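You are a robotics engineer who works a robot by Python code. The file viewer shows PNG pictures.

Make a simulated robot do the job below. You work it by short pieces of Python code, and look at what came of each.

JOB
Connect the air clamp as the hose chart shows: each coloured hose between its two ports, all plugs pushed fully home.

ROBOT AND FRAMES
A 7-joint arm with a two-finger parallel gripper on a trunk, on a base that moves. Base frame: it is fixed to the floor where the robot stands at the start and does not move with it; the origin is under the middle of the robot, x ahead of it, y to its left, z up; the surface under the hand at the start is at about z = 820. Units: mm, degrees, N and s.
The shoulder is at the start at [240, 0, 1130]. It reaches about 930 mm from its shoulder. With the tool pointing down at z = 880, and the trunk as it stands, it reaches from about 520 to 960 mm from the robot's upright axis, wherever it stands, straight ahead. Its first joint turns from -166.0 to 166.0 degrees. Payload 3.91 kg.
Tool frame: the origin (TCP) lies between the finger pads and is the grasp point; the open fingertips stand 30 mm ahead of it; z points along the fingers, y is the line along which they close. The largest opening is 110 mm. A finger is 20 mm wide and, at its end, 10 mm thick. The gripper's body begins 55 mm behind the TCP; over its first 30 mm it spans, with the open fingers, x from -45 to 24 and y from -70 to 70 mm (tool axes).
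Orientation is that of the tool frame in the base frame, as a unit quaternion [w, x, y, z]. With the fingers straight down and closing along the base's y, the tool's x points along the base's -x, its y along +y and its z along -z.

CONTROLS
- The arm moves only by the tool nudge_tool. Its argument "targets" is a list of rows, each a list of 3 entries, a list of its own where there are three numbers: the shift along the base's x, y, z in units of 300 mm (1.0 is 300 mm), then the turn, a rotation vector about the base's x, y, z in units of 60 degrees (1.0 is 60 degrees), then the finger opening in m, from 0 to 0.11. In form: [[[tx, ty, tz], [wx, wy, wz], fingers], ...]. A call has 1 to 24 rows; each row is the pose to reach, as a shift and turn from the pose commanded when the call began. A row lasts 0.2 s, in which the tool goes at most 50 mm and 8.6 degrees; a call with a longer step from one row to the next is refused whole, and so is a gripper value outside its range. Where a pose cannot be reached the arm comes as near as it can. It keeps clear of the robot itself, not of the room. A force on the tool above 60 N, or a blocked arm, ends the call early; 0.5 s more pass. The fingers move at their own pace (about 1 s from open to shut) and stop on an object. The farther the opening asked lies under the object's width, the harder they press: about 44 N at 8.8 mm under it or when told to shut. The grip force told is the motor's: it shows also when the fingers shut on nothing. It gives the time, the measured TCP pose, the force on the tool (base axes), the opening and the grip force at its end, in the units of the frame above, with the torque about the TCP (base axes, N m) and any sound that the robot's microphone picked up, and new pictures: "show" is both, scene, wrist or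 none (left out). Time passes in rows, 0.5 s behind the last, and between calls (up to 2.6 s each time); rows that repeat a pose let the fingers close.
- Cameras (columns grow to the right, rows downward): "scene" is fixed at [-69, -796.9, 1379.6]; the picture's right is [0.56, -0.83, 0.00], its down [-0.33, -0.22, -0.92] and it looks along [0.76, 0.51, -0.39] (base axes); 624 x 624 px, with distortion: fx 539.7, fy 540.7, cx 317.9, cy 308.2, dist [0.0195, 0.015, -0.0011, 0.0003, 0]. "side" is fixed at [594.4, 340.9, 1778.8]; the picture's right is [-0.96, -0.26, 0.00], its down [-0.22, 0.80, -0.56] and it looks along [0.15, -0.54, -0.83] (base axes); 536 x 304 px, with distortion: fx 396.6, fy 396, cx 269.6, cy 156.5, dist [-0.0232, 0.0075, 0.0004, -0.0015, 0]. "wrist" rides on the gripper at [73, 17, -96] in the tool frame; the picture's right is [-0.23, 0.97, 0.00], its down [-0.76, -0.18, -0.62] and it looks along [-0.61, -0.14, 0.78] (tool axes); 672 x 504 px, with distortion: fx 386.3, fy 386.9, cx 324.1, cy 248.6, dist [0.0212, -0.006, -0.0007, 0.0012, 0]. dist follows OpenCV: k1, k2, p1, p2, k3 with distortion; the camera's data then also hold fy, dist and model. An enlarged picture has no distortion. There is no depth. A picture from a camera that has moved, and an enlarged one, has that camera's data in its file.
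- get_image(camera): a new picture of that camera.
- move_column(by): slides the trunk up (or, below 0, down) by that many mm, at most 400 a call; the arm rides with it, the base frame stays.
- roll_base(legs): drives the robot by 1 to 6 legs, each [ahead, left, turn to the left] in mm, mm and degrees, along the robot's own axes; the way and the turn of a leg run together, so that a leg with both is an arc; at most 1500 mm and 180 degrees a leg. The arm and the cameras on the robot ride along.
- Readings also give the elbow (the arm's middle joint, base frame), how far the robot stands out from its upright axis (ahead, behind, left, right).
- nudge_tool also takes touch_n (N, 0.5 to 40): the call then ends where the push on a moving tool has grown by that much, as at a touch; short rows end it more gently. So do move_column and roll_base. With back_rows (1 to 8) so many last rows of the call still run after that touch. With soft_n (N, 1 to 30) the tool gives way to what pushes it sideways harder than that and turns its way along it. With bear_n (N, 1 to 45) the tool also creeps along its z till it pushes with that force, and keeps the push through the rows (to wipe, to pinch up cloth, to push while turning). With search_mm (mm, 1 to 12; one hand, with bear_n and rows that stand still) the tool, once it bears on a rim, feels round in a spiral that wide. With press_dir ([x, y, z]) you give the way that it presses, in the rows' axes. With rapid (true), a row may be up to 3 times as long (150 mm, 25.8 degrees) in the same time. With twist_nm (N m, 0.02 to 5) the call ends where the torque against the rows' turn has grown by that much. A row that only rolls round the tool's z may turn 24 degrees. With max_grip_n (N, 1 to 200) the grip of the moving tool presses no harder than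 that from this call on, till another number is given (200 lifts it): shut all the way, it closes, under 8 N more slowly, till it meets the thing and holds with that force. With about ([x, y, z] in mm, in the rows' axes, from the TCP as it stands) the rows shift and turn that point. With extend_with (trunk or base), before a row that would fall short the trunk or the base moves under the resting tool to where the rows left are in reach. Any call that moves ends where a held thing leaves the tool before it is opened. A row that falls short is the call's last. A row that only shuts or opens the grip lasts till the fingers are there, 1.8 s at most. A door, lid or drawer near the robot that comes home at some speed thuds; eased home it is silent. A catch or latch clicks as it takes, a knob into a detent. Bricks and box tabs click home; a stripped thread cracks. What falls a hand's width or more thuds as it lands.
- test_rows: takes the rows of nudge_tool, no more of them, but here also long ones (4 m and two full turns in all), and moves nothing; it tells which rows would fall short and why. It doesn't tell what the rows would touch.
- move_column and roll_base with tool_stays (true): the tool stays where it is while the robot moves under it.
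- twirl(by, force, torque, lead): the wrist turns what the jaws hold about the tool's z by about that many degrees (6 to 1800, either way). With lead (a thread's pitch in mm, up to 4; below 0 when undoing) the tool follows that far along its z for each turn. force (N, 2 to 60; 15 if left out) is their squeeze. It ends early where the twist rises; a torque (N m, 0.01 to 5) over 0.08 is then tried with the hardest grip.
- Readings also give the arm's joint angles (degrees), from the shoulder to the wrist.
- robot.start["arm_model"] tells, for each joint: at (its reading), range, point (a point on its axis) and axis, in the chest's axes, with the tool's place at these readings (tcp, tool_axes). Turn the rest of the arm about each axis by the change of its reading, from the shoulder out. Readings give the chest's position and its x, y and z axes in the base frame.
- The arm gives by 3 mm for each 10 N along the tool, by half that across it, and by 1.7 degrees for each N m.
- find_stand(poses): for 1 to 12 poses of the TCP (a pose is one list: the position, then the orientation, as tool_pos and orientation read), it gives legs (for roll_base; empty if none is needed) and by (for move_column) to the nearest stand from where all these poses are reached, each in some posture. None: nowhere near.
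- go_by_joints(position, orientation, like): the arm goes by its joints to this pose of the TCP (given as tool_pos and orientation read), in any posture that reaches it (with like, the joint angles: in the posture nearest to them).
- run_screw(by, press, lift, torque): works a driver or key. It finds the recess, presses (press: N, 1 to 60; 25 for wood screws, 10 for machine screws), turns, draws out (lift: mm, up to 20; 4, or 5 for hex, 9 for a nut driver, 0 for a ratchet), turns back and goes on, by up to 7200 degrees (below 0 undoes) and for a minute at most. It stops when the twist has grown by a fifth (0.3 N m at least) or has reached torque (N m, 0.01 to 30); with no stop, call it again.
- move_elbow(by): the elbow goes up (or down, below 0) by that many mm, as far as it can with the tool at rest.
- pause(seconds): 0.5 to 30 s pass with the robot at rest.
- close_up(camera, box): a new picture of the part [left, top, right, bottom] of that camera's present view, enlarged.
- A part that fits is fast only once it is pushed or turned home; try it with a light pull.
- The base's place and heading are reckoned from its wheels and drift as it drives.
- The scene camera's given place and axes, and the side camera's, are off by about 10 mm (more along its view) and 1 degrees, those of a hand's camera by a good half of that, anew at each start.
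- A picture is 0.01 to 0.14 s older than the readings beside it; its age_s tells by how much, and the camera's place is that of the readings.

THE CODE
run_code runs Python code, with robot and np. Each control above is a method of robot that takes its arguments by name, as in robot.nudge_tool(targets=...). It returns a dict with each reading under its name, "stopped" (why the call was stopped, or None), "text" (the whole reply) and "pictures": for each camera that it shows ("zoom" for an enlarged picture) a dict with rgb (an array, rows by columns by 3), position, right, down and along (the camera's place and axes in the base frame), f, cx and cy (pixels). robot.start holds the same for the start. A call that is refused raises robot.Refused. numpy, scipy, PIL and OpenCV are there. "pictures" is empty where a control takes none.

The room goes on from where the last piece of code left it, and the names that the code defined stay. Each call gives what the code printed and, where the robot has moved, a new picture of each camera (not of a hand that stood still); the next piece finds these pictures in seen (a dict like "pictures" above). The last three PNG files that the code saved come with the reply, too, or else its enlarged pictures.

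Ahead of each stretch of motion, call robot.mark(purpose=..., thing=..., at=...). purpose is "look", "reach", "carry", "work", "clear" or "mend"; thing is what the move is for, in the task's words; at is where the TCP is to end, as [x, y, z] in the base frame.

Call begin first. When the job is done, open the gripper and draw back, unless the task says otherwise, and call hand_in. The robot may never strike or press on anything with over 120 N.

Request:
begin()

```text
The code runs in /workdir/runs/start0.
t: 0.0
tool_pos: [607.5, 196.1, 1160.1]
orientation: [-0.001, 0.0, 1.0, -0.001]
force: [0.2, 0.2, 0.1]
torque: [-0.01, 0.0, -0.02]
width: 110.0
gripper_force: 0.0
joint angles: [-86.2, 107.1, 65.5, 108.2, -115.0, -106.4, -29.5]
elbow: [294.9, 341.6, 1249.3]
trunk travel left (down, up): [-645.0, 38.0]
robot x, y, heading: [0.9, -2.2, 0.0]
stands out: [657.0, 340.0, 410.0, 340.0]
chest position: [139.7, 0.3, 1130.0]
chest axes: [[1.0, 0.0, 0.0], [0.0, 1.0, 0.0], [0.0, 0.0, 1.0]]
at 0 s; pictures: scene, wrist, side
```

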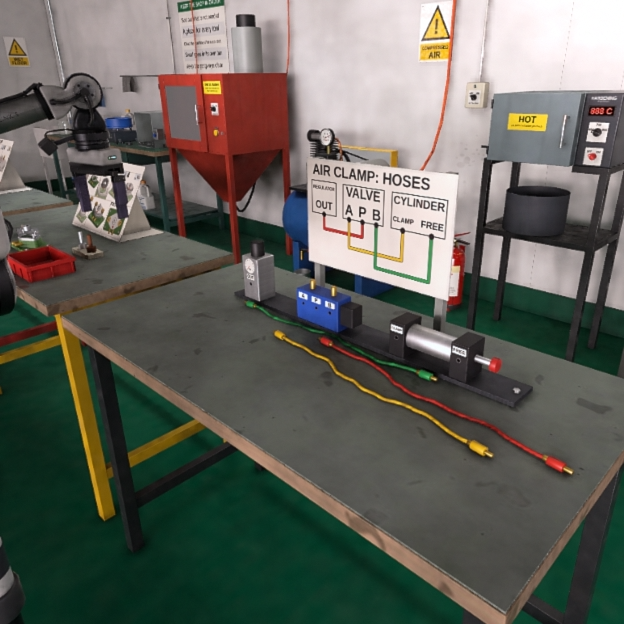

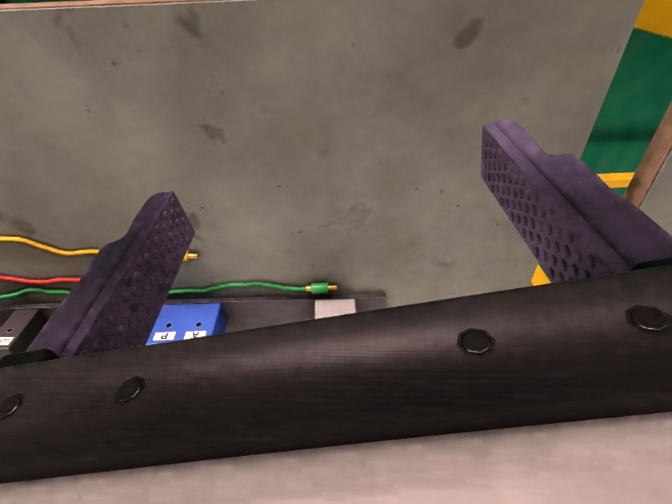

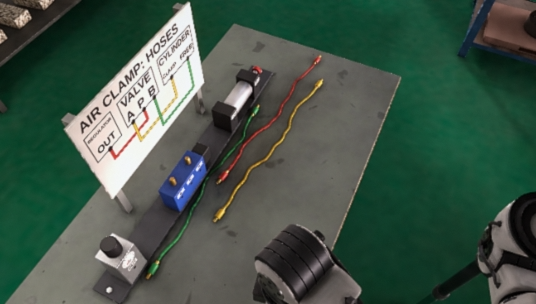

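```python
import numpy as np, cv2
from PIL import Image
print(robot.start.keys())
print(robot.start['arm_model'])
for k,v in robot.start['pictures'].items():
    print(k,{a:b for a,b in v.items() if a!='rgb'})
Z={}
def zoom(cam,box,name):
    r=robot.close_up(camera=cam,box=box)
    p=r['pictures']['zoom']; Z[name]=p
    Image.fromarray(p['rgb']).save(name+'.png')
    print(name,p['rgb'].shape,{a:b for a,b in p.items() if a!='rgb'})
    return p
zoom('scene',[295,150,470,325],'z_chart')
zoom('scene',[225,235,375,385],'z_left')
zoom('scene',[375,290,535,450],'z_right')
```

```text
dict_keys(['stopped', 'text', 't', 'tool_pos', 'orientation', 'force', 'torque', 'width', 'gripper_force', 'joint angles', 'elbow', 'trunk travel left (down, up)', 'robot x, y, heading', 'stands out', 'chest position', 'chest axes', 'pictures', 'arm_model'])
{'at': [-86.19, 107.13, 65.5, 108.25, -114.97, -106.42, -29.52], 'range': [[-164.0, 164.0], [-66.0, 124.0], [-147.0, 147.0], [2.0, 147.0], [-164.0, 164.0], [-115.0, 115.0], [-172.0, 172.0]], 'point': [[100.0, 0.0, 100.0], [100.0, 0.0, 0.0], [106.9, 103.0, 31.8], [154.6, 336.8, 120.0], [262.8, 312.4, 167.0], [467.2, 196.9, 236.6], [467.2, 196.8, 166.6]], 'axis': [[0.0, 0.0, -1.0], [0.9978, -0.0665, 0.0], [0.0635, 0.9535, 0.2946], [0.4316, 0.2399, -0.8696], [0.8347, -0.4718, 0.2841], [-0.4923, -0.8704, 0.001], [0.0008, -0.0016, -1.0]], 'slides': [False, False, False, False, False, False, False], 'tcp': [467.3, 196.6, 31.6], 'tool_axes': [[-1.0, -0.0005, -0.0008], [-0.0005, 1.0, -0.0016], [0.0008, -0.0016, -1.0]]}
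scene {'position': array([ -69. , -796.9, 1379.6]), 'right': array([ 0.5567, -0.8307,  0.    ]), 'down': array([-0.3277, -0.2196, -0.9189]), 'along': array([ 0.7633,  0.5116, -0.3945]), 'f': 539.7, 'cx': 317.9, 'cy': 308.2, 'fy': 540.7, 'dist': array([ 0.0195,  0.015 , -0.0011,  0.0003,  0.    ]), 'model': 'radial', 'age_s': 0.065}
wrist {'position': array([ 534.9,  212.6, 1254.7]), 'right': array([ 2.259e-01,  9.742e-01, -8.000e-04]), 'down': array([ 0.7612, -0.176 ,  0.6241]), 'along': array([ 0.6078, -0.1417, -0.7813]), 'f': 386.3, 'cx': 324.1, 'cy': 248.6, 'fy': 386.9, 'dist': array([ 0.0212, -0.006 , -0.0007,  0.0012,  0.    ]), 'model': 'radial', 'age_s': 0.052}
side {'position': array([ 594.4,  340.9, 1778.8]), 'right': array([-0.9648, -0.263 ,  0.    ]), 'down': array([-0.218 ,  0.8001, -0.5589]), 'along': array([ 0.147 , -0.5392, -0.8292]), 'f': 396.6, 'cx': 269.6, 'cy': 156.5, 'fy': 396.0, 'dist': array([-0.0232,  0.0075,  0.0004, -0.0015,  0.    ]), 'model': 'radial', 'age_s': 0.098}
z_chart (624, 624, 3) {'position': array([ -69. , -796.9, 1379.6]), 'right': array([ 0.5567, -0.8307,  0.    ]), 'down': array([-0.3277, -0.2196, -0.9189]), 'along': array([ 0.7633,  0.5116, -0.3945]), 'f': 1927.6, 'cx': 81.6, 'cy': 563.2, 'age_s': 0.065}
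z_left (624, 624, 3) {'position': array([ -69. , -796.9, 1379.6]), 'right': array([ 0.5567, -0.8307,  0.    ]), 'down': array([-0.3277, -0.2196, -0.9189]), 'along': array([ 0.7633,  0.5116, -0.3945]), 'f': 2246.5, 'cx': 386.3, 'cy': 304.3, 'age_s': 0.065}
z_right (624, 624, 3) {'position': array([ -69. , -796.9, 1379.6]), 'right': array([ 0.5567, -0.8307,  0.    ]), 'down': array([-0.3277, -0.2196, -0.9189]), 'along': array([ 0.7633,  0.5116, -0.3945]), 'f': 2111.6, 'cx': -222.6, 'cy': 70.7, 'age_s': 0.065}
at 0 s; pictures: z_chart.png, z_left.png, z_right.png
```

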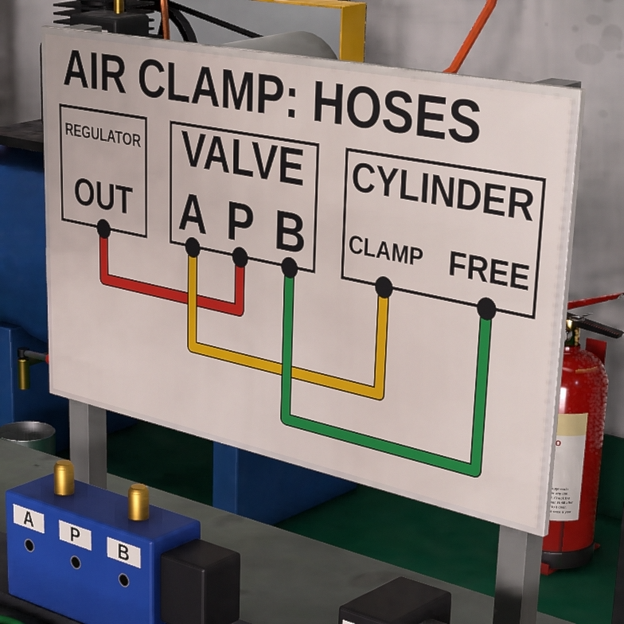

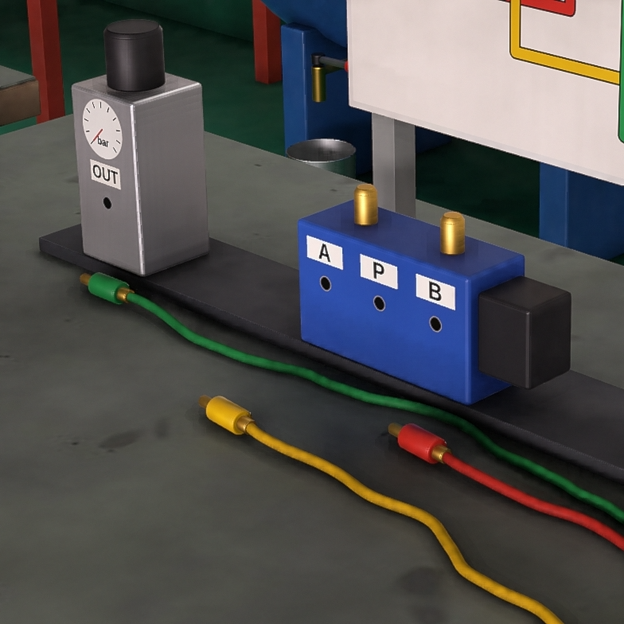

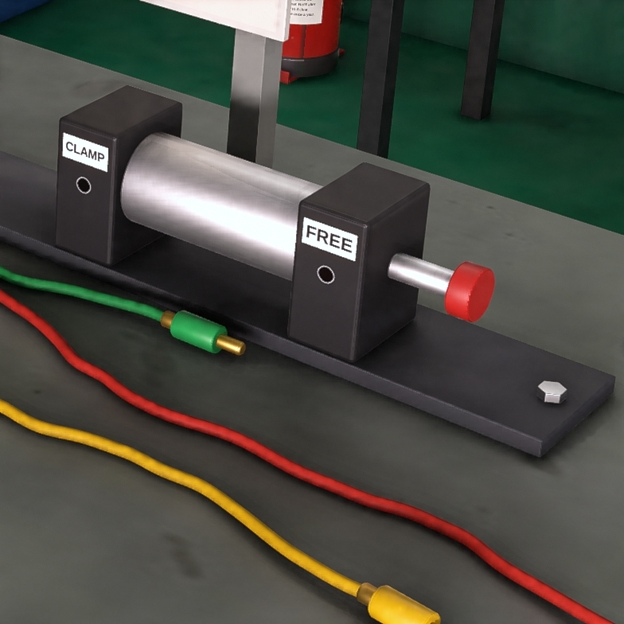

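```python
zoom('side',[85,190,205,304],'s_left')
zoom('side',[145,130,255,240],'s_mid')
zoom('side',[205,45,335,175],'s_right')
```

```text
s_left (306, 536, 3) {'position': array([ 594.4,  340.9, 1778.8]), 'right': array([-0.9648, -0.263 ,  0.    ]), 'down': array([-0.218 ,  0.8001, -0.5589]), 'along': array([ 0.147 , -0.5392, -0.8292]), 'f': 1057.4, 'cx': 601.2, 'cy': -89.7, 'age_s': 0.098}
s_mid (306, 536, 3) {'position': array([ 594.4,  340.9, 1778.8]), 'right': array([-0.9648, -0.263 ,  0.    ]), 'down': array([-0.218 ,  0.8001, -0.5589]), 'along': array([ 0.147 , -0.5392, -0.8292]), 'f': 1100.4, 'cx': 461.2, 'cy': 73.7, 'age_s': 0.098}
s_right (306, 536, 3) {'position': array([ 594.4,  340.9, 1778.8]), 'right': array([-0.9648, -0.263 ,  0.    ]), 'down': array([-0.218 ,  0.8001, -0.5589]), 'along': array([ 0.147 , -0.5392, -0.8292]), 'f': 930.2, 'cx': 266.7, 'cy': 262.7, 'age_s': 0.098}
at 0 s; pictures: s_left.png, s_mid.png, s_right.png
```

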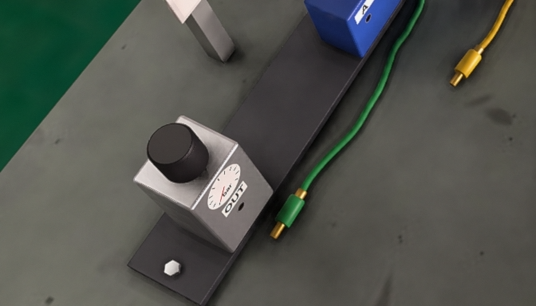

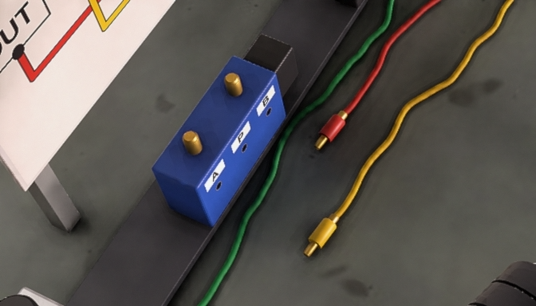

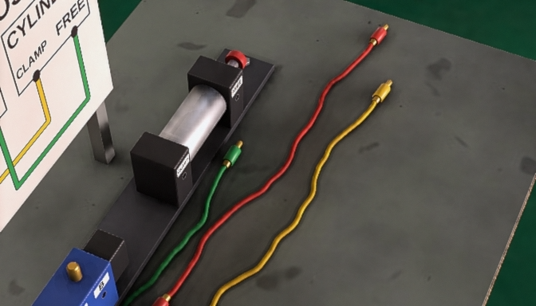

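```python
zoom('wrist',[140,225,400,360],'w_a')
zoom('wrist',[0,215,180,365],'w_b')
zoom('scene',[455,390,585,520],'z_ends')
```

```text
w_a (506, 672, 3) {'position': array([ 534.9,  212.6, 1254.7]), 'right': array([ 2.259e-01,  9.742e-01, -8.000e-04]), 'down': array([ 0.7612, -0.176 ,  0.6241]), 'along': array([ 0.6078, -0.1417, -0.7813]), 'f': 1000.9, 'cx': 475.6, 'cy': 139.3, 'age_s': 0.052}
w_b (506, 672, 3) {'position': array([ 534.9,  212.6, 1254.7]), 'right': array([ 2.259e-01,  9.742e-01, -8.000e-04]), 'down': array([ 0.7612, -0.176 ,  0.6241]), 'along': array([ 0.6078, -0.1417, -0.7813]), 'f': 1307.8, 'cx': 1123.2, 'cy': 113.1, 'age_s': 0.052}
z_ends (624, 624, 3) {'position': array([ -69. , -796.9, 1379.6]), 'right': array([ 0.5567, -0.8307,  0.    ]), 'down': array([-0.3277, -0.2196, -0.9189]), 'along': array([ 0.7633,  0.5116, -0.3945]), 'f': 2604.6, 'cx': -657.7, 'cy': -392.6, 'age_s': 0.065}
at 0 s; pictures: w_a.png, w_b.png, z_ends.png
```

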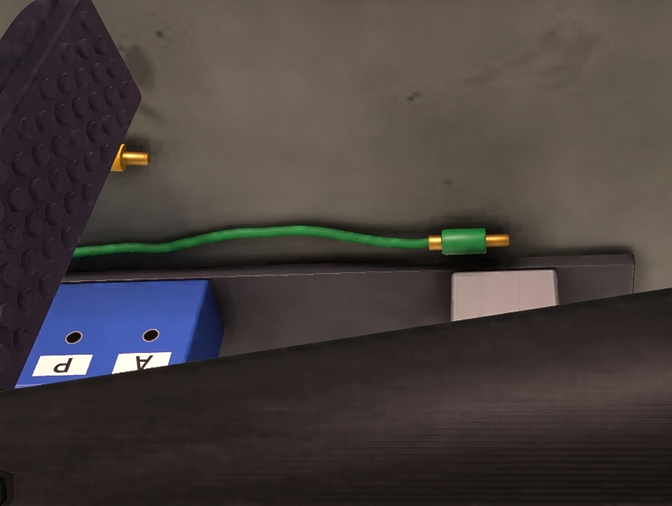

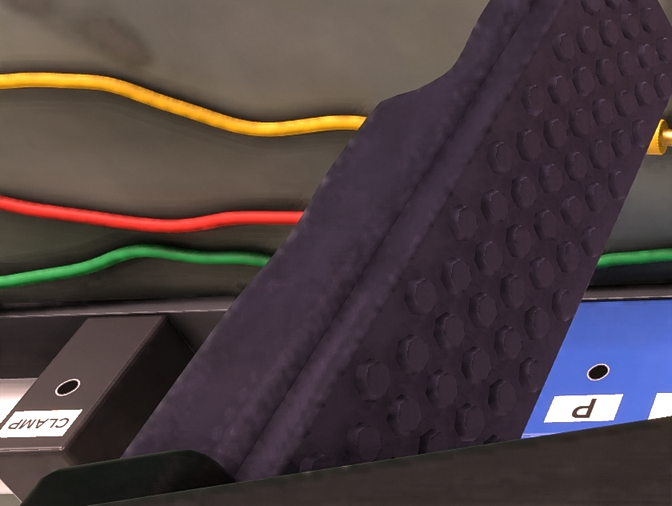

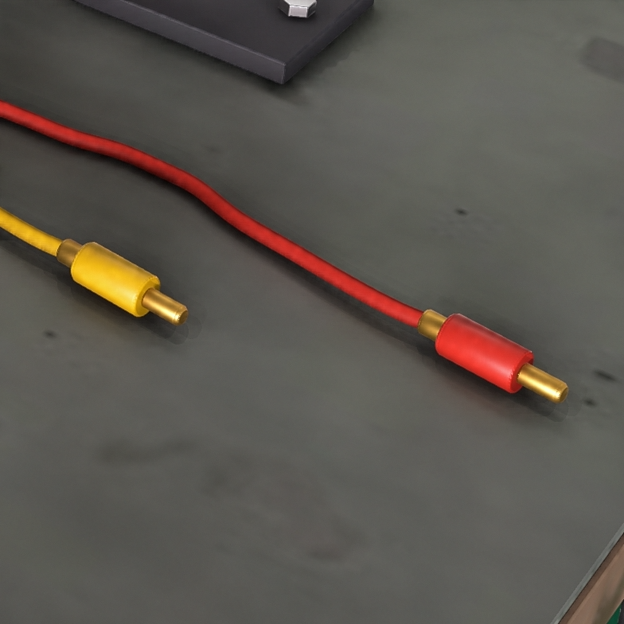

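```python
from scipy.spatial.transform import Rotation as Rot
from scipy.optimize import least_squares
np.set_printoptions(precision=1,suppress=True,linewidth=150)
def ray(p,u,v):
    if 'dist' in p and p.get('dist') is not None:
        K=np.array([[p['f'],0,p['cx']],[0,p.get('fy',p['f']),p['cy']],[0,0,1]])
        x,y=cv2.undistortPoints(np.array([[[u,v]]],float),K,np.array(p['dist']))[0,0]
    else:
        x=(u-p['cx'])/p['f']; y=(v-p['cy'])/p['f']
    d=x*np.array(p['right'])+y*np.array(p['down'])+np.array(p['along'])
    return np.array(p['position'],float),d/np.linalg.norm(d)
def tri(rays):
    A=np.zeros((3,3));b=np.zeros(3)
    for o,d in rays:
        M=np.eye(3)-np.outer(d,d);A+=M;b+=M@o
    X=np.linalg.solve(A,b)
    return X,[np.linalg.norm(np.cross(X-o,d)) for o,d in rays]
obs={
'OUT':[('z_left',107,203),('s_left',241,207)],
'A':[('z_left',325,284),('s_mid',219,186),('w_a',151,335)],
'P':[('z_left',378.5,303),('s_mid',245,148),('w_a',74,337)],
'B':[('z_left',435,324),('s_mid',268,112)],
'CLAMP':[('z_right',84,185),('s_right',185,176),('w_b',67,387)],
'FREE':[('z_right',326,274),('s_right',237,99)],
'g1t':[('z_left',83,279),('s_left',275,236),('w_a',509,240)],
'g1':[('z_left',107,288),('s_left',290,210),('w_a',464,241)],
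'y1t':[('z_left',202,402),('s_left',453,83),('w_a',149,158)],
'y1':[('z_left',228,415),('s_left',467,63)],
'r1t':[('z_left',392,430),('s_mid',318,147)],
'r1':[('z_left',421,443),('s_mid',333,126)],
'g2t':[('z_right',241,348),('s_right',241,143)],
'g2':[('z_right',198,332),('s_right',232,155)],
'y2t':[('z_ends',181,315),('s_right',390,82)],
'y2':[('z_ends',115,279),('s_right',382,92)],
'r2t':[('z_ends',561,392),('s_right',386,26)],
'r2':[('z_ends',484,353),('s_right',378,35)],
'bolt1':[('s_left',172,267),],
'plate_c':[('z_right',541,441),('s_right',274,65)],
'plate_l':[('z_left',40,238),('w_a',634,262)],
}
for k,o in obs.items():
    if len(o)>1:
        X,e=tri([ray(Z[n],u,v) for n,u,v in o]); print(k,X,np.array(e))
```

```text
OUT [982.5 130.1 855.7] [0.1 0.1]
A [941.9 -76.3 861.3] [1.5 3.6 4.1]
P [ 932.8 -120.8  862.5] [1.1 3.9 4.1]
B [ 928.4 -162.4  860.1] [0.3 0.3]
CLAMP [ 887.  -358.2  866. ] [0.3 5.9 5.8]
FREE [ 866.5 -502.7  862.7] [1.5 1.5]
g1t [961.1 135.  809. ] [1.2 1.3 2.3]
g1 [956.1 109.  810.1] [1.4 1.4 2.3]
y1t [851.7 -51.5 811.5] [0.8 2.6 2.7]
y1 [847.  -73.8 811. ] [0.6 0.6]
r1t [ 882.4 -163.3  811.4] [0.2 0.2]
r1 [ 874.4 -188.8  814.1] [0.9 0.9]
g2t [ 851.8 -467.8  815.5] [1.1 1.1]
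g2 [ 856.7 -442.8  815.4] [0.1 0.1]
y2t [ 677.1 -635.1  815.7] [0.9 0.9]
y2 [ 683.7 -610.9  816.4] [0. 0.]
r2t [ 705.5 -748.7  816.3] [1.2 1.2]
r2 [ 712.5 -724.4  816.8] [0.2 0.2]
plate_c [ 846.2 -622.1  818.1] [0.9 0.9]
plate_l [999.5 207.1 809.2] [0.8 0.8]
at 0 s; pictures: none, as the robot has not moved
```

```python
zoom('scene',[30,95,170,235],'z_hand')
obs2={
'reg_top_fl':[('z_left',72,83),('s_left',185,210)],
'reg_top_fr':[('z_left',137,98),('s_left',236,143)],
'reg_top_br':[('z_left',202,82),('s_left',180,117)],
'knob_top':[('z_left',134,26),('s_left',170,144)],
'reg_bot_fr':[('z_left',144,276),('s_left',273,191)],
'val_top_fl':[('z_left',299,219),('s_mid',195,193)],
'val_top_fr':[('z_left',467,282),('s_mid',276,74)],
'val_top_br':[('z_left',524,256),('s_mid',233,57)],
'sil1':[('z_left',366,188),('s_mid',189,136)],
'sil2':[('z_left',453,216),('s_mid',231,79)],
'cl_top_fl':[('z_right',59,118),('s_right',173,168)],
'cl_top_fr':[('z_right',116,135),('s_right',188,148)],
'cl_top_br':[('z_right',182,101),('s_right',146,132)],
'fr_top_fl':[('z_right',299,202),('s_right',229,88)],
'fr_top_fr':[('z_right',366,224),('s_right',243,69)],
'fr_top_br':[('z_right',431,183),('s_right',201,56)],
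}
for k,o in obs2.items():
    X,e=tri([ray(Z[n],u,v) for n,u,v in o]); print(k,X,np.array(e))
S=robot.start['pictures']
def onz(p,u,v,z):
    o,d=ray(p,u,v); return o+d*(z-o[2])/d[2]
for nm,a,b in [('chart_tl',(307,157),(63,127)),('chart_tr',(458,174),(190,2)),('chart_bl',(309,261),(112,198)),('chart_br',(448,300),(204,82)),('tab_fr',(511,615),(401,76))]:
    print(nm,tri([ray(S['scene'],*a),ray(S['side'],*b)]))
print(onz(S['scene'],60,316,806),onz(S['scene'],511,615,806),onz(S['wrist'],0,10,806),onz(S['wrist'],240,0,806))
```

```text
z_hand (624, 624, 3) {'position': array([ -69. , -796.9, 1379.6]), 'right': array([ 0.6, -0.8,  0. ]), 'down': array([-0.3, -0.2, -0.9]), 'along': array([ 0.8,  0.5, -0.4]), 'f': 2422.1, 'cx': 1283.5, 'cy': 948.7, 'age_s': 0.065}
reg_top_fl [992.5 162.3 930.9] [1.2 1.2]
reg_top_fr [979.   98.4 934.3] [1.4 1.4]
reg_top_br [1035.8   89.7  932. ] [0.5 0.5]
knob_top [1011.9  124.5  970.5] [0.1 0.1]
reg_bot_fr [979.   98.2 812.1] [0.3 0.3]
val_top_fl [951.4 -48.  891.7] [1.6 1.6]
val_top_fr [ 924.  -186.5  893.6] [0.6 0.6]
val_top_br [ 972.  -194.5  894.5] [0.1 0.1]
sil1 [967.8 -88.2 916.2] [0.8 0.8]
sil2 [ 954.8 -156.9  916.7] [0. 0.]
cl_top_fl [ 897.8 -336.6  897. ] [0.9 0.9]
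cl_top_fr [ 890.9 -373.   897.8] [0.5 0.5]
cl_top_br [ 950.5 -384.6  898.3] [1.1 1.1]
fr_top_fl [ 870.5 -484.6  897.8] [0.2 0.2]
fr_top_fr [ 862.2 -521.9  899.4] [0.2 0.2]
fr_top_br [ 924.7 -533.2  898.4] [1.5 1.5]
chart_tl (array([1083.4,    3.9, 1195.2]), [np.float64(5.565497070524261), np.float64(5.565497070524064)])
chart_tr (array([ 999. , -417.9, 1199.2]), [np.float64(0.5180638195468583), np.float64(0.5180638195468561)])
chart_bl (array([1084.6,    3.1,  918.3]), [np.float64(2.4629842385984286), np.float64(2.4629842385982093)])
chart_br (array([1004.7, -421.5,  925.9]), [np.float64(0.7873834135229694), np.float64(0.7873834135232446)])
tab_fr (array([ 418.6, -736.7,  805.3]), [np.float64(1.5949727417957567), np.float64(1.5949727417956436)])
[625.3 473.5 806. ] [ 419.8 -737.6  806. ] [ 518.9 -113.1  806. ] [563.2 121.1 806. ]
at 0 s; pictures: z_hand.png
```

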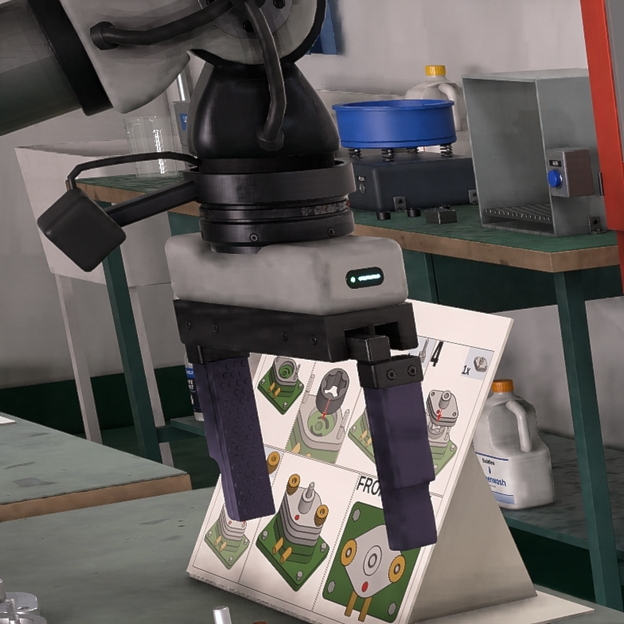

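```python
def Rq(q): return Rot.from_quat([q[1],q[2],q[3],q[0]]).as_matrix()
def proj(p,X):
    X=np.atleast_2d(X)-np.array(p['position'])
    c=np.stack([X@np.array(p['right']),X@np.array(p['down']),X@np.array(p['along'])],1)
    x=c[:,0]/c[:,2];y=c[:,1]/c[:,2]
    if p.get('dist') is not None:
        k1,k2,p1,p2,k3=p['dist'];r2=x*x+y*y;f=1+k1*r2+k2*r2**2+k3*r2**3
        x,y=x*f+2*p1*x*y+p2*(r2+2*x*x),y*f+p1*(r2+2*y*y)+2*p2*x*y
    return np.stack([p['f']*x+p['cx'],p.get('fy',p['f'])*y+p['cy']],1)
def box_edges(lo,hi):
    import itertools
    P=[np.array(c) for c in itertools.product(*zip(lo,hi))]
    return [(a,b) for i,a in enumerate(P) for b in P[i+1:] if (a!=b).sum()==1]
def overlay(p,edges,name,col=(0,255,255)):
    im=p['rgb'].copy()
    for a,b in edges:
        u=proj(p,np.array([a,b]))
        cv2.line(im,tuple(np.round(u[0]*16).astype(int)),tuple(np.round(u[1]*16).astype(int)),col,1,cv2.LINE_AA,4)
    Image.fromarray(im).save(name+'.png')
p0=np.array(robot.start['tool_pos']);R0=Rq(robot.start['orientation'])
def hand_edges(p,R,w):
    E=box_edges((-10,w/2,0),(10,w/2+10,30))+box_edges((-10,-w/2-10,0),(10,-w/2,30))+box_edges((-45,-70,-85),(24,70,-55))
    return [(p+R@a,p+R@b) for a,b in E]
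zoom('wrist',[110,170,230,260],'w_fl'); zoom('wrist',[460,105,580,195],'w_fr')
overlay(Z['z_hand'],hand_edges(p0,R0,110),'o1')
overlay(Z['w_fl'],hand_edges(p0,R0,110)[:24],'o2')
overlay(Z['w_fr'],hand_edges(p0,R0,110)[:24],'o3')
print(proj(Z['z_hand'],S['wrist']['position']))
```

```text
w_fl (506, 672, 3) {'position': array([ 534.9,  212.6, 1254.7]), 'right': array([ 0.2,  1. , -0. ]), 'down': array([ 0.8, -0.2,  0.6]), 'along': array([ 0.6, -0.1, -0.8]), 'f': 2176.2, 'cx': 1201.3, 'cy': 441.0, 'age_s': 0.052}
w_fr (506, 672, 3) {'position': array([ 534.9,  212.6, 1254.7]), 'right': array([ 0.2,  1. , -0. ]), 'down': array([ 0.8, -0.2,  0.6]), 'along': array([ 0.6, -0.1, -0.8]), 'f': 2182.2, 'cx': -760.3, 'cy': 804.2, 'age_s': 0.052}
[[ 98.3 229.6]]
at 0 s; pictures: o1.png, o2.png, o3.png
```

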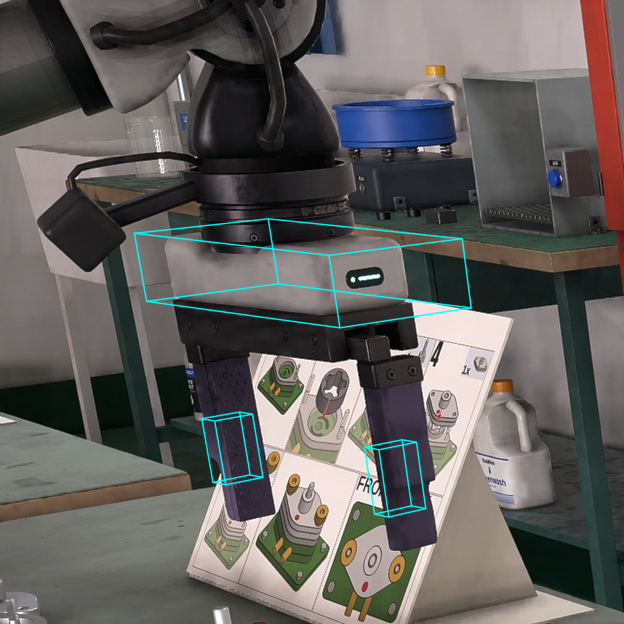

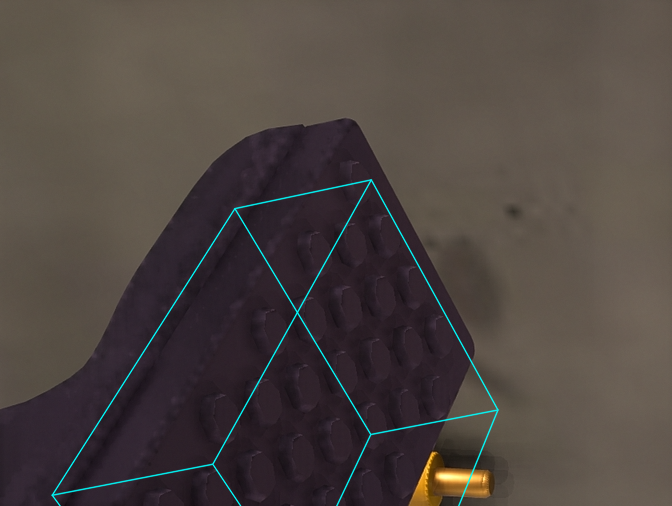

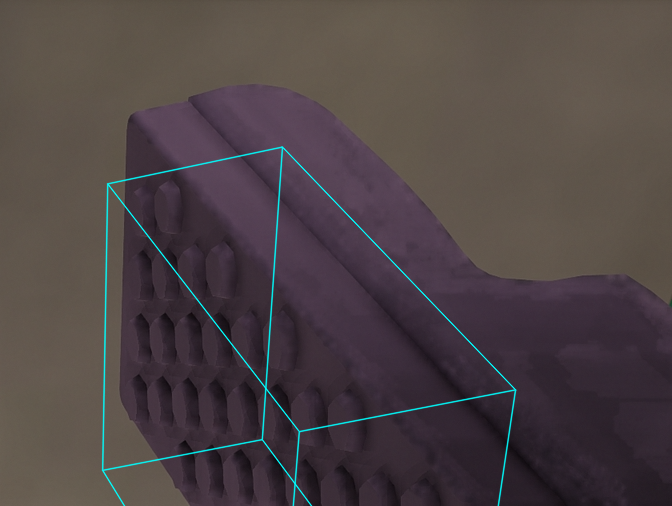

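```python
def camR(p):
    M=np.stack([p['right'],p['down'],p['along']],1).astype(float)
    U,_,Vt=np.linalg.svd(M); return U@Vt
T_tc=R0.T@(S['wrist']['position']-p0); R_tc=R0.T@camR(S['wrist'])
print(T_tc,np.round(R_tc,3).tolist())
def camname(n): return 'scene' if n[0]=='z' else 'side' if n[0]=='s' else 'wrist'
def corr(p,c):
    # c: 3 shift (camera axes), 3 rot (deg, camera axes)
    R=camR(p); R2=R@Rot.from_rotvec(np.radians(c[3:])).as_matrix()
    q={k:v for k,v in p.items()}
    q['position']=np.array(p['position'])+R@c[:3]; q['right'],q['down'],q['along']=R2.T
    return q
allobs={k:v for k,v in {**obs,**obs2}.items() if len(v)>1 and k not in('plate_l',)}
allobs['reg_bot_fr'].append(('w_a',453,271))
fing=[('w_fl',352,117,(10,-55,30)),('w_fl',476,352,(-10,-55,30)),('w_fr',128,114,(10,55,30)),('w_fr',119,402,(-10,55,30)),
('z_hand',403,552,(10,-65,30)),('z_hand',437,544,(-10,-65,30)),('z_hand',241,522,(10,55,30)),('z_hand',274,514,(-10,55,30))]
keys=list(allobs)
X0=np.array([tri([ray(Z[n],u,v) for n,u,v in allobs[k]])[0] for k in keys])
plugs=['g1','g1t','g2','g2t','y1','y1t','y2','y2t','r1','r1t','r2','r2t']
def res(x):
    C={'scene':x[0:6],'side':x[6:12],'wrist':x[12:18]}; zt=x[18]; X=x[19:].reshape(-1,3)
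    r=[]
    for c,s in (('scene',1),('side',1),('wrist',.55)):
        r+=list(C[c]/(s*np.array([7,7,12,.7,.7,.7])))
    cams={n:corr(Z[n],C[camname(n)]) for n in Z}
    for k,P in zip(keys,X):
        for n,u,v in allobs[k]: r+=list((proj(cams[n],P)[0]-[u,v])/1.5)
        if k in plugs: r.append((P[2]-zt-8)/1)
    for n,u,v,P in fing: r+=list((proj(cams[n],p0+R0@np.array(P))[0]-[u,v])/(6 if n[0]=='w' else 2))
    r.append((zt-820)/5)
    return np.array(r)
sol=least_squares(res,np.r_[np.zeros(18),815,X0.ravel()],loss='soft_l1')
x=sol.x; print(sol.cost,x[:6],x[6:12],x[12:18],x[18])
CC={'scene':x[0:6],'side':x[6:12],'wrist':x[12:18]}
PT=dict(zip(keys,x[19:].reshape(-1,3)))
for k in keys: print(k,PT[k])
print(np.round(res(x)[-17:],1))
```

```text
[ 72.8  16.3 -94.5] [[-0.226, -0.76, -0.609], [0.974, -0.177, -0.14], [-0.002, -0.625, 0.78]]
16.182107533427526 [-0.5 -3.8  2.5  0.4 -0.4  0.6] [ 1.3 -4.2 -4.6 -0.1  0.2  0.2] [-0.2  3.3  3.  -0.2  0.2 -0.1] 820.9086485120317
OUT [972.3 131.6 875.9]
A [934.3 -70.2 876.2]
P [ 925.9 -114.1  876.6]
B [ 918.8 -157.8  876. ]
CLAMP [ 882.7 -349.7  876.5]
FREE [ 856.4 -496.1  876. ]
g1t [950.9 137.5 828.9]
g1 [946.1 111.9 829.3]
y1t [845.3 -44.7 828.3]
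y1 [838.3 -69.3 828.8]
r1t [ 872.8 -158.4  828.5]
r1 [ 865.5 -182.9  829.4]
g2t [ 842.3 -460.6  829.2]
g2 [ 846.5 -435.4  829. ]
y2t [ 667.9 -626.4  828.8]
y2 [ 674.5 -602.   829. ]
r2t [ 695.  -738.5  828.9]
r2 [ 701.8 -714.   828.9]
plate_c [ 835.  -613.3  830.9]
reg_top_fl [982.4 163.2 950.2]
reg_top_fr [969.4  99.3 953.3]
reg_top_br [1025.3   90.9  950.6]
knob_top [1001.9  125.4  988.8]
reg_bot_fr [967.8  99.9 832.2]
val_top_fl [942.1 -45.7 909.4]
val_top_fr [ 914.5 -182.   908.6]
val_top_br [ 962.  -190.2  909.7]
sil1 [958.1 -84.6 932.2]
sil2 [ 945.3 -153.   932. ]
cl_top_fl [ 888.  -330.7  910.1]
cl_top_fr [ 881.4 -367.5  911.2]
cl_top_br [ 940.2 -379.2  911.8]
fr_top_fl [ 860.2 -477.9  909.8]
fr_top_fr [ 851.9 -514.9  911.2]
fr_top_br [ 913.9 -526.6  910.8]
[-0.2 -0.2  0.8  0.5 -0.3 -1.  -0.1  0.9 -0.8  0.2  0.6 -0.3 -1.1 -0.1  0.9 -0.1  0.2]
at 0 s; pictures: none, as the robot has not moved
```

```python
def Rtool(h,tilt=0,roll=0):
    h=np.radians(h);t=np.radians(tilt);a=np.array([np.cos(h),np.sin(h),0]);Zv=np.array([0,0,1.])
    z=-np.cos(t)*Zv+np.sin(t)*a; x=-(np.cos(t)*a+np.sin(t)*Zv); y=np.cross(z,x)
    return Rot.from_rotvec(a*np.radians(roll)).as_matrix()@np.stack([x,y,z],1)
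def quat(R):
    q=Rot.from_matrix(R).as_quat(); return [float(q[3]),float(q[0]),float(q[1]),float(q[2])]
HB=-10.46
nv=np.array([np.cos(np.radians(HB)),np.sin(np.radians(HB)),0]); sv=np.array([-nv[1],nv[0],0]); zv=np.array([0,0,1.])
for k in keys: print(k,'n %.1f s %.1f h %.1f'%(PT[k]@nv,PT[k]@sv,PT[k][2]-821))
def hd(k): d=PT[k+'t']-PT[k]; return np.degrees(np.arctan2(d[1],d[0]))
poses=[]
for k,t,port in (('g2',0,'FREE'),('g1',15,'B'),('r1',25,'OUT'),('r2',15,'P'),('y1',15,'A'),('y2',15,'CLAMP')):
    R=Rtool(hd(k),t); poses.append([list(PT[k]-R[:,2]*25),quat(R)])
    R=Rtool(HB,t); poses.append([list(PT[port]-13*nv-R[:,2]*25),quat(R)])
    print(k,hd(k))
try:
    r=robot.find_stand(poses=[[float(v) for v in a]+b for a,b in poses]); print(r['text'])
except robot.Refused as e: print('ref',e)
```

```text
OUT n 932.3 s 305.9 h 54.9
A n 931.5 s 100.6 h 55.2
P n 931.2 s 55.9 h 55.6
B n 932.2 s 11.6 h 55.0
CLAMP n 931.5 s -183.7 h 55.5
FREE n 932.2 s -332.4 h 55.0
g1t n 910.2 s 307.8 h 7.9
g1 n 910.0 s 281.8 h 8.3
y1t n 839.4 s 109.5 h 7.3
y1 n 837.0 s 84.0 h 7.8
r1t n 887.0 s 2.7 h 7.5
r1 n 884.3 s -22.7 h 8.4
g2t n 911.9 s -300.0 h 8.2
g2 n 911.5 s -274.5 h 8.0
y2t n 770.5 s -494.7 h 7.8
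y2 n 772.6 s -469.6 h 8.0
r2t n 817.5 s -600.0 h 7.9
r2 n 819.8 s -574.8 h 7.9
plate_c n 932.5 s -451.5 h 9.9
reg_top_fl n 936.5 s 338.9 h 129.2
reg_top_fr n 935.3 s 273.6 h 132.3
reg_top_br n 991.8 s 275.5 h 129.6
knob_top n 962.5 s 305.2 h 167.8
reg_bot_fr n 933.6 s 273.9 h 11.2
val_top_fl n 934.8 s 126.1 h 88.4
val_top_fr n 932.4 s -12.9 h 87.6
val_top_br n 980.6 s -12.4 h 88.7
sil1 n 957.5 s 90.7 h 111.2
sil2 n 957.4 s 21.2 h 111.0
cl_top_fl n 933.3 s -164.0 h 89.1
cl_top_fr n 933.4 s -201.4 h 90.2
cl_top_br n 993.4 s -202.2 h 90.8
fr_top_fl n 932.7 s -313.8 h 88.8
fr_top_fr n 931.2 s -351.7 h 90.2
fr_top_br n 994.3 s -351.9 h 89.8
g2 -99.49867750485949
g1 79.21461452116161
r1 73.45798187858242
r2 -105.49164082056079
y1 74.09389559883752
y2 -105.26110835996623
legs: [[225.0, -150.0, 0.0]]
by: 0.0
at 0 s; pictures: scene, wrist, side
```

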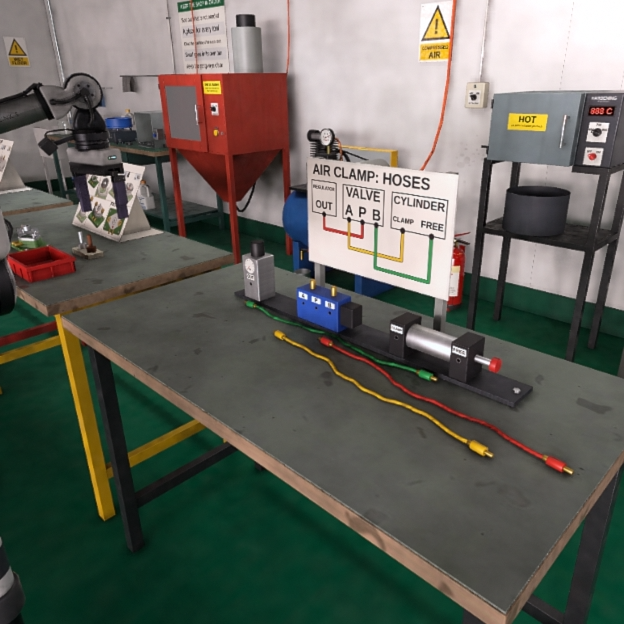

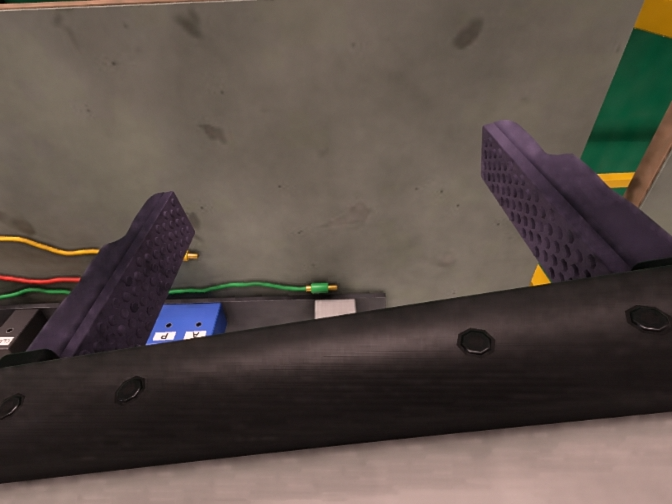

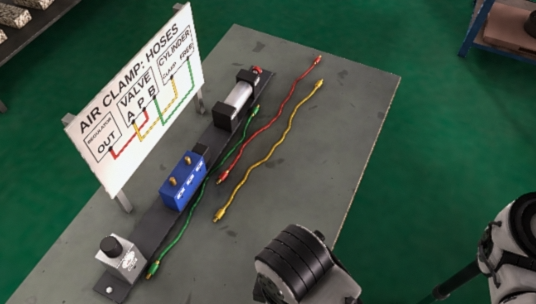

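```python
AM=robot.start['arm_model']
q0=np.array(AM['at']);PTS=np.array(AM['point']);AX=np.array(AM['axis']);AX/=np.linalg.norm(AX,axis=1)[:,None]
TCP0=np.array(AM['tcp']);TA0=np.array(AM['tool_axes']).T; LIM=np.array(AM['range'])
def fk(q,full=False):
    R=np.eye(3);t=np.zeros(3);pts=[]
    for i in range(7):
        pts.append(R@PTS[i]+t)
        Ri=Rot.from_rotvec(AX[i]*np.radians(q[i]-q0[i])).as_matrix()
        t=t+R@(PTS[i]-Ri@PTS[i]);R=R@Ri
    return (R@TCP0+t,R@TA0,pts) if full else (R@TCP0+t,R@TA0)
def ik(p,R,chest,qs,hdg=0,w=0.02):
    Rb=Rot.from_euler('z',hdg,degrees=True).as_matrix()
    pl=Rb.T@(p-chest);Rl=Rb.T@R
    def f(q):
        a,B=fk(q); return np.r_[a-pl,Rot.from_matrix(B@Rl.T).as_rotvec()*300,w*(q-qs)]
    s=least_squares(f,np.clip(qs,LIM[:,0]+3.1,LIM[:,1]-3.1),bounds=(LIM[:,0]+3,LIM[:,1]-3))
    return s.x,np.linalg.norm(s.fun[:6])
for b in ((110,-100),(140,-130),(160,-150)):
    print(b);q=q0.copy()
    for a,qq in poses:
        q,e=ik(np.array(a),Rq(qq),np.array([140+b[0],b[1],1130.]),q)
        print('  ',np.array(a),q,round(e,1),fk(q,True)[2][3]+np.array([140+b[0],b[1],1130.]))
Sc=corr(S['scene'],CC['scene']);Wc=corr(S['wrist'],CC['wrist'])
for P in (onz(Sc,60,316,821),onz(Sc,511,615,821),onz(Wc,0,10,821),onz(Wc,240,0,821)): print(P,P@nv,P@sv)
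```

```text
(110, -100)
   [ 846.5 -435.4  854. ] [ -5.2  84.7  94.2  78.2 -85.6 -84.8  26.2] 0.0 [ 709.9 -102.3 1094.1]
   [ 843.6 -493.7  901. ] [  3.8  87.6  90.4  69.5 -87.9 -88.8 -62.8] 0.0 [ 706.5 -159.1 1114.7]
   [944.9 105.6 853.4] [ -52.7   87.2   98.4   76.3  -74.6  -84.8 -104.8] 0.0 [ 595.3  164.8 1107.2]
   [ 899.6 -154.3  900.2] [-46.6  90.1  94.8 103.7 -77.8 -75.2 -48.5] 0.0 [ 622.9  137.3 1128. ]
   [ 862.5 -193.   852.1] [ -29.4   83.8   98.    97.7  -67.5 -102.9 -141.9] 0.0 [ 678.4   45.  1086.1]
   [949.2 135.9 898.6] [-69.2  80.6  86.6  86.2 -77.7 -67.8  -6.4] 0.0 [ 508.9  219.9 1073.2]
   [ 703.5 -707.8  853.1] [ 29.   80.4  86.2  54.8 -85.8 -73.6  22.7] 0.0 [ 643.6 -303.2 1072.6]
   [ 906.7 -110.6  900.7] [-50.9  77.   84.  102.5 -68.9 -86.9 -39.2] 0.0 [ 598.9  150.7 1052.3]
   [836.5 -75.5 852.9] [ -51.5   64.8   83.4  108.2  -54.6 -112.  -122.7] 0.0 [581.5 134.2 980.4]
   [915.2 -66.6 900.3] [-54.   73.   80.1 100.2 -66.6 -89.6 -31.8] 0.0 [ 581.4  159.5 1030.3]
   [ 676.2 -595.8  853.1] [  8.2  72.3  83.2  88.4 -74.8 -81.2  10.7] 0.0 [ 685.7 -183.9 1024.6]
   [ 863.5 -346.2  900.7] [ -20.1   67.    74.1   99.4  -55.3 -100.8  -58.7] 0.0 [676.3 -16.4 998.2]
(140, -130)
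   [ 846.5 -435.4  854. ] [-11.6  84.7  95.   89.2 -84.7 -85.   21.5] 0.0 [ 737.9  -92.1 1093.7]
   [ 843.6 -493.7  901. ] [ -2.9  87.1  90.3  82.  -87.2 -89.3 -68.6] 0.0 [ 740.8 -147.  1111.9]
   [944.9 105.6 853.4] [ -59.2   87.1   98.3   82.   -73.5  -84.8 -104.1] 0.0 [ 593.9  160.7 1106.5]
   [ 899.6 -154.3  900.2] [-53.3  90.1  94.8 110.4 -77.2 -75.3 -48.6] 0.0 [ 623.3  137.6 1127.8]
   [ 862.5 -193.   852.1] [ -36.    82.2   97.8  106.1  -65.6 -105.1 -143.2] 0.0 [ 688.5   51.1 1076.4]
   [949.2 135.9 898.6] [-74.8  78.8  85.3  89.3 -77.3 -69.5  -3.3] 0.0 [ 506.4  202.2 1063.1]
   [ 703.5 -707.8  853.1] [ 22.1  79.4  87.4  69.9 -82.8 -74.2  14.2] 0.0 [ 694.8 -295.9 1065.5]
   [ 906.7 -110.6  900.7] [-57.8  76.9  85.2 108.8 -69.6 -86.9 -38.7] 0.0 [ 596.9  148.5 1051.4]
   [836.5 -75.5 852.9] [ -58.9   64.8   85.9  114.5  -55.2 -112.  -122.1] 0.0 [579.1 131.7 979.3]
   [915.2 -66.6 900.3] [-60.9  72.8  81.5 106.  -67.7 -89.7 -30.9] 0.0 [ 578.3  155.  1028.8]
   [ 676.2 -595.8  853.1] [  3.4  71.7  85.7  98.4 -73.8 -81.7   5.2] 0.0 [ 720.  -185.5 1019.7]
   [ 863.5 -346.2  900.7] [ -26.5   65.9   76.4  108.2  -56.3 -102.5  -61.1] 0.0 [692.5 -12.4 990.9]
(160, -150)
   [ 846.5 -435.4  854. ] [-15.6  84.7  95.5  95.9 -84.1 -85.1  18.7] 0.0 [ 754.3  -87.3 1093.4]
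   [ 843.6 -493.7  901. ] [ -6.9  86.8  90.3  89.3 -86.8 -89.7 -71.9] 0.0 [ 761.  -141.6 1109.8]
   [944.9 105.6 853.4] [ -63.4   87.    98.3   85.2  -72.9  -84.7 -103.2] 0.0 [ 592.2  155.4 1106.1]
   [ 899.6 -154.3  900.2] [-57.9  90.1  94.9 114.5 -76.9 -75.3 -48.2] 0.0 [ 621.3  136.1 1127.7]
   [ 862.5 -193.   852.1] [ -40.5   81.    97.7  111.2  -64.2 -106.6 -143.5] 0.0 [ 692.6   53.7 1069. ]
   [949.2 135.9 898.6] [-78.4  77.5  84.3  90.9 -77.2 -70.8  -0.9] 0.0 [ 505.2  188.  1055.7]
   [ 703.5 -707.8  853.1] [ 18.4  78.5  87.8  78.2 -80.7 -74.9   9.4] 0.0 [ 723.8 -295.1 1059.7]
   [ 906.7 -110.6  900.7] [-62.4  76.2  85.4 112.6 -69.6 -87.5 -37.7] 0.0 [ 593.5  144.  1046.7]
   [836.5 -75.5 852.9] [ -63.9   64.7   87.4  118.3  -55.3 -112.  -121.2] 0.0 [575.1 127.5 977.9]
   [915.2 -66.6 900.3] [-65.5  72.6  82.2 109.5 -68.2 -89.8 -29.9] 0.0 [ 574.7  149.5 1027. ]
   [ 676.2 -595.8  853.1] [  0.5  71.2  87.1 104.6 -72.9 -82.4   1.8] 0.0 [ 741.  -188.2 1015.6]
   [ 863.5 -346.2  900.7] [ -30.7   65.1   77.8  113.7  -56.7 -103.6  -62.2] 0.0 [701.  -11.3 985.3]
[632.  497.1 821. ] 531.2501096279477 603.592936605488
[ 411.4 -727.5  821. ] 536.6304353006445 -640.6942878167276
[ 525.9 -103.   821. ] 535.870318261903 -5.7708603847043705
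[568.  123.2 821. ] 536.1947148087689 224.30188625410926
at 0 s; pictures: none, as the robot has not moved
```

```python
g2=PT['g2']
robot.mark(purpose='reach',thing='green hose, right plug',at=[float(g2[0]),float(g2[1]),853.0])
r=robot.roll_base(legs=[[115,-105,0]])
print(r['text'])
LAST=r
```

```text
t: 1.9
tool_pos: [723.2, 90.9, 1161.3]
orientation: [0.0, 0.0, 1.0, -0.001]
force: [0.9, -0.3, 0.0]
torque: [0.02, 0.01, -0.03]
width: 110.0
gripper_force: 0.1
joint angles: [-86.2, 107.1, 65.5, 108.2, -115.0, -106.4, -29.5]
elbow: [411.8, 232.9, 1251.5]
trunk travel left (down, up): [-645.0, 38.0]
robot x, y, heading: [109.8, -107.2, -0.0]
stands out: [656.0, 340.0, 410.0, 340.0]
chest position: [255.6, -105.0, 1129.8]
chest axes: [[1.0, -0.0013, 0.0003], [0.0013, 1.0, -0.0001], [-0.0003, 0.0001, 1.0]]
at 2 s; pictures: scene, wrist, side
```

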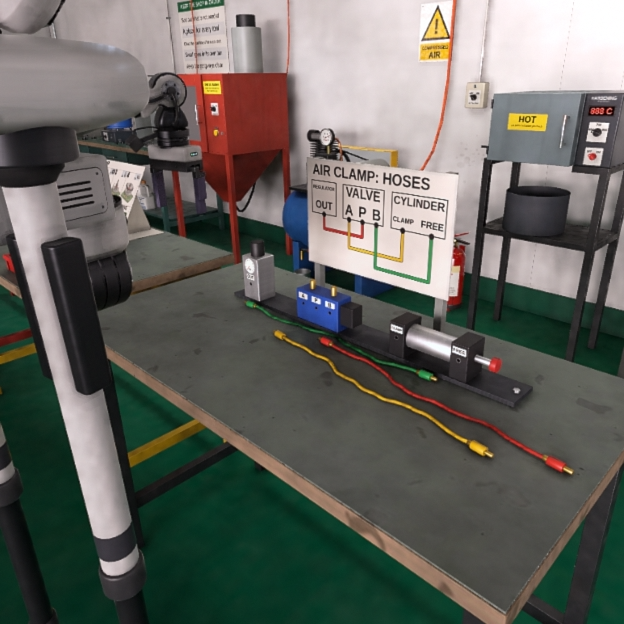

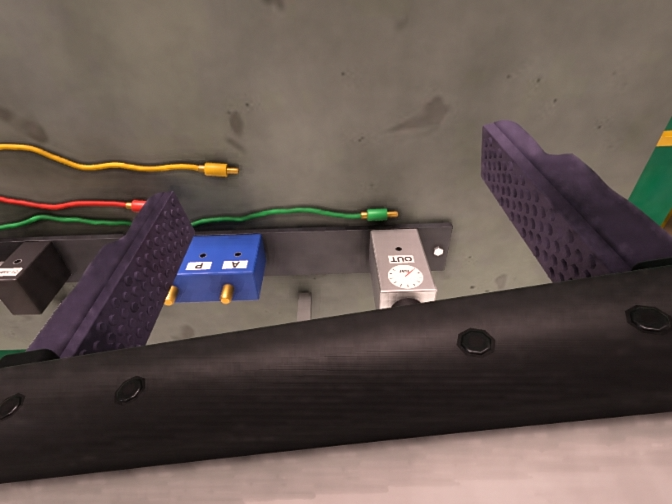

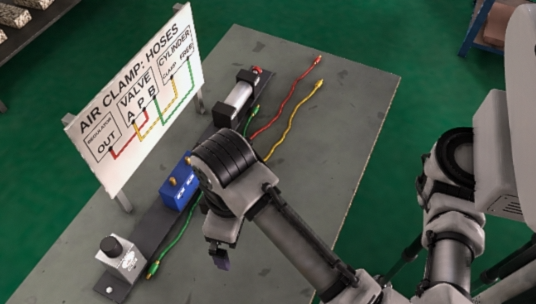

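```python
print({a:(np.round(b,4).tolist() if hasattr(b,'shape') else b) for a,b in seen['wrist'].items() if a!='rgb'})
def zoom(cam,box,name):
    r=robot.close_up(camera=cam,box=[int(round(v)) for v in box])
    p=r['pictures']['zoom']; Z[name]=p
    Image.fromarray(p['rgb']).save(name+'.png')
    return p
zoom('wrist',[340,195,470,293],'w1a')
zoom('wrist',[150,155,300,310],'w1b')
zoom('wrist',[0,190,150,320],'w1c')
```

```text
{'position': [649.9, 108.8, 1254.8], 'right': [0.2275, 0.9738, -0.0022], 'down': [0.7614, -0.1765, 0.6237], 'along': [0.607, -0.1435, -0.7817], 'f': 386.3, 'cx': 324.1, 'cy': 248.6, 'fy': 386.9, 'dist': [0.0212, -0.006, -0.0007, 0.0012, 0.0], 'model': 'radial', 'age_s': 0.04}
at 2 s; pictures: w1a.png, w1b.png, w1c.png
```

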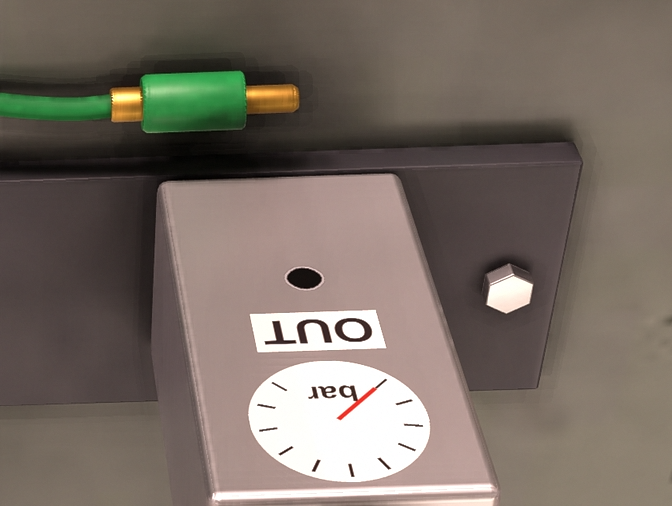

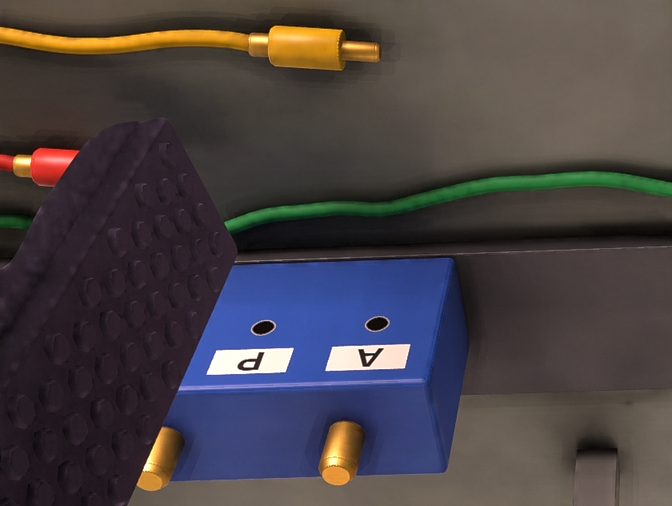

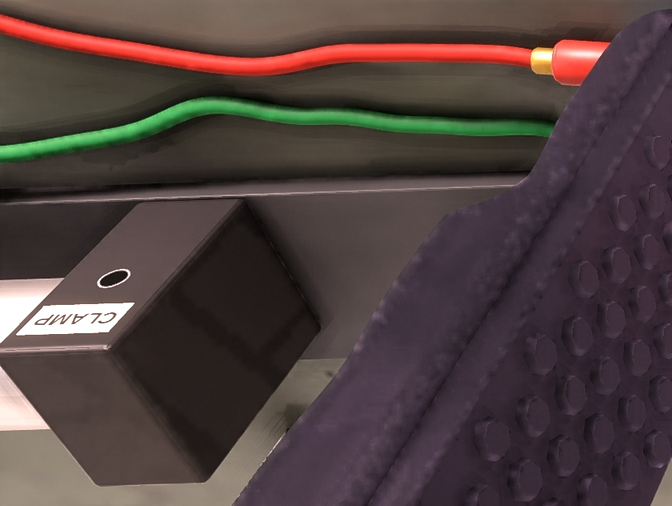

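```python
W1=corr(Z['w1a'],CC['wrist'])
for nm,(u,v),z in (('edge top',(300,167),831),('edge bot',(300,152),821),('corner',(582,161),831),('g1',(193,102),828.5),('g1t',(299,97),828.5),('regbot',(280,178),831)):
    P=onz(W1,u,v,z);print(nm,P,'n %.1f s %.1f'%(P@nv,P@sv))
W1=corr(Z['w1c'],CC['wrist'])
for nm,(u,v),z in (('edge top',(10,203),831),('edge top',(500,184),831),('capbot',(190,200),831)):
    P=onz(W1,u,v,z);print(nm,P,'n %.1f s %.1f'%(P@nv,P@sv))
zoom('scene',[405,355,455,395],'z_g2')
zoom('side',[225,90,285,130],'s_g2')
W1=corr(Z['z_right'],CC['scene'])
for nm,(u,v),z in (('edge top',(541,441),831),('edge bot',(541,457),821),('capbot',(352,361),831)):
    P=onz(W1,u,v,z);print(nm,P,'n %.1f s %.1f'%(P@nv,P@sv))
```

```text
edge top [971.8 135.6 831. ] n 931.0 s 309.8
edge bot [974.4 136.8 821. ] n 933.4 s 311.5
corner [986.2 207.2 831. ] n 932.2 s 382.8
g1 [947.1 111.4 828.5] n 911.2 s 281.5
g1t [951.7 137.9 828.5] n 910.8 s 308.4
regbot [974.2 130.2 831. ] n 934.3 s 304.9
edge top [ 871.7 -414.7  831. ] n 932.5 s -249.5
edge top [ 903.  -240.2  831. ] n 931.6 s -72.3
capbot [ 884.8 -351.4  831. ] n 933.9 s -184.9
edge top [ 834.9 -613.3  831. ] n 932.3 s -451.6
edge bot [ 837.3 -613.9  821. ] n 934.9 s -451.7
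capbot [ 857.7 -513.4  831. ] n 936.7 s -349.2
at 2 s; pictures: z_g2.png, s_g2.png
```

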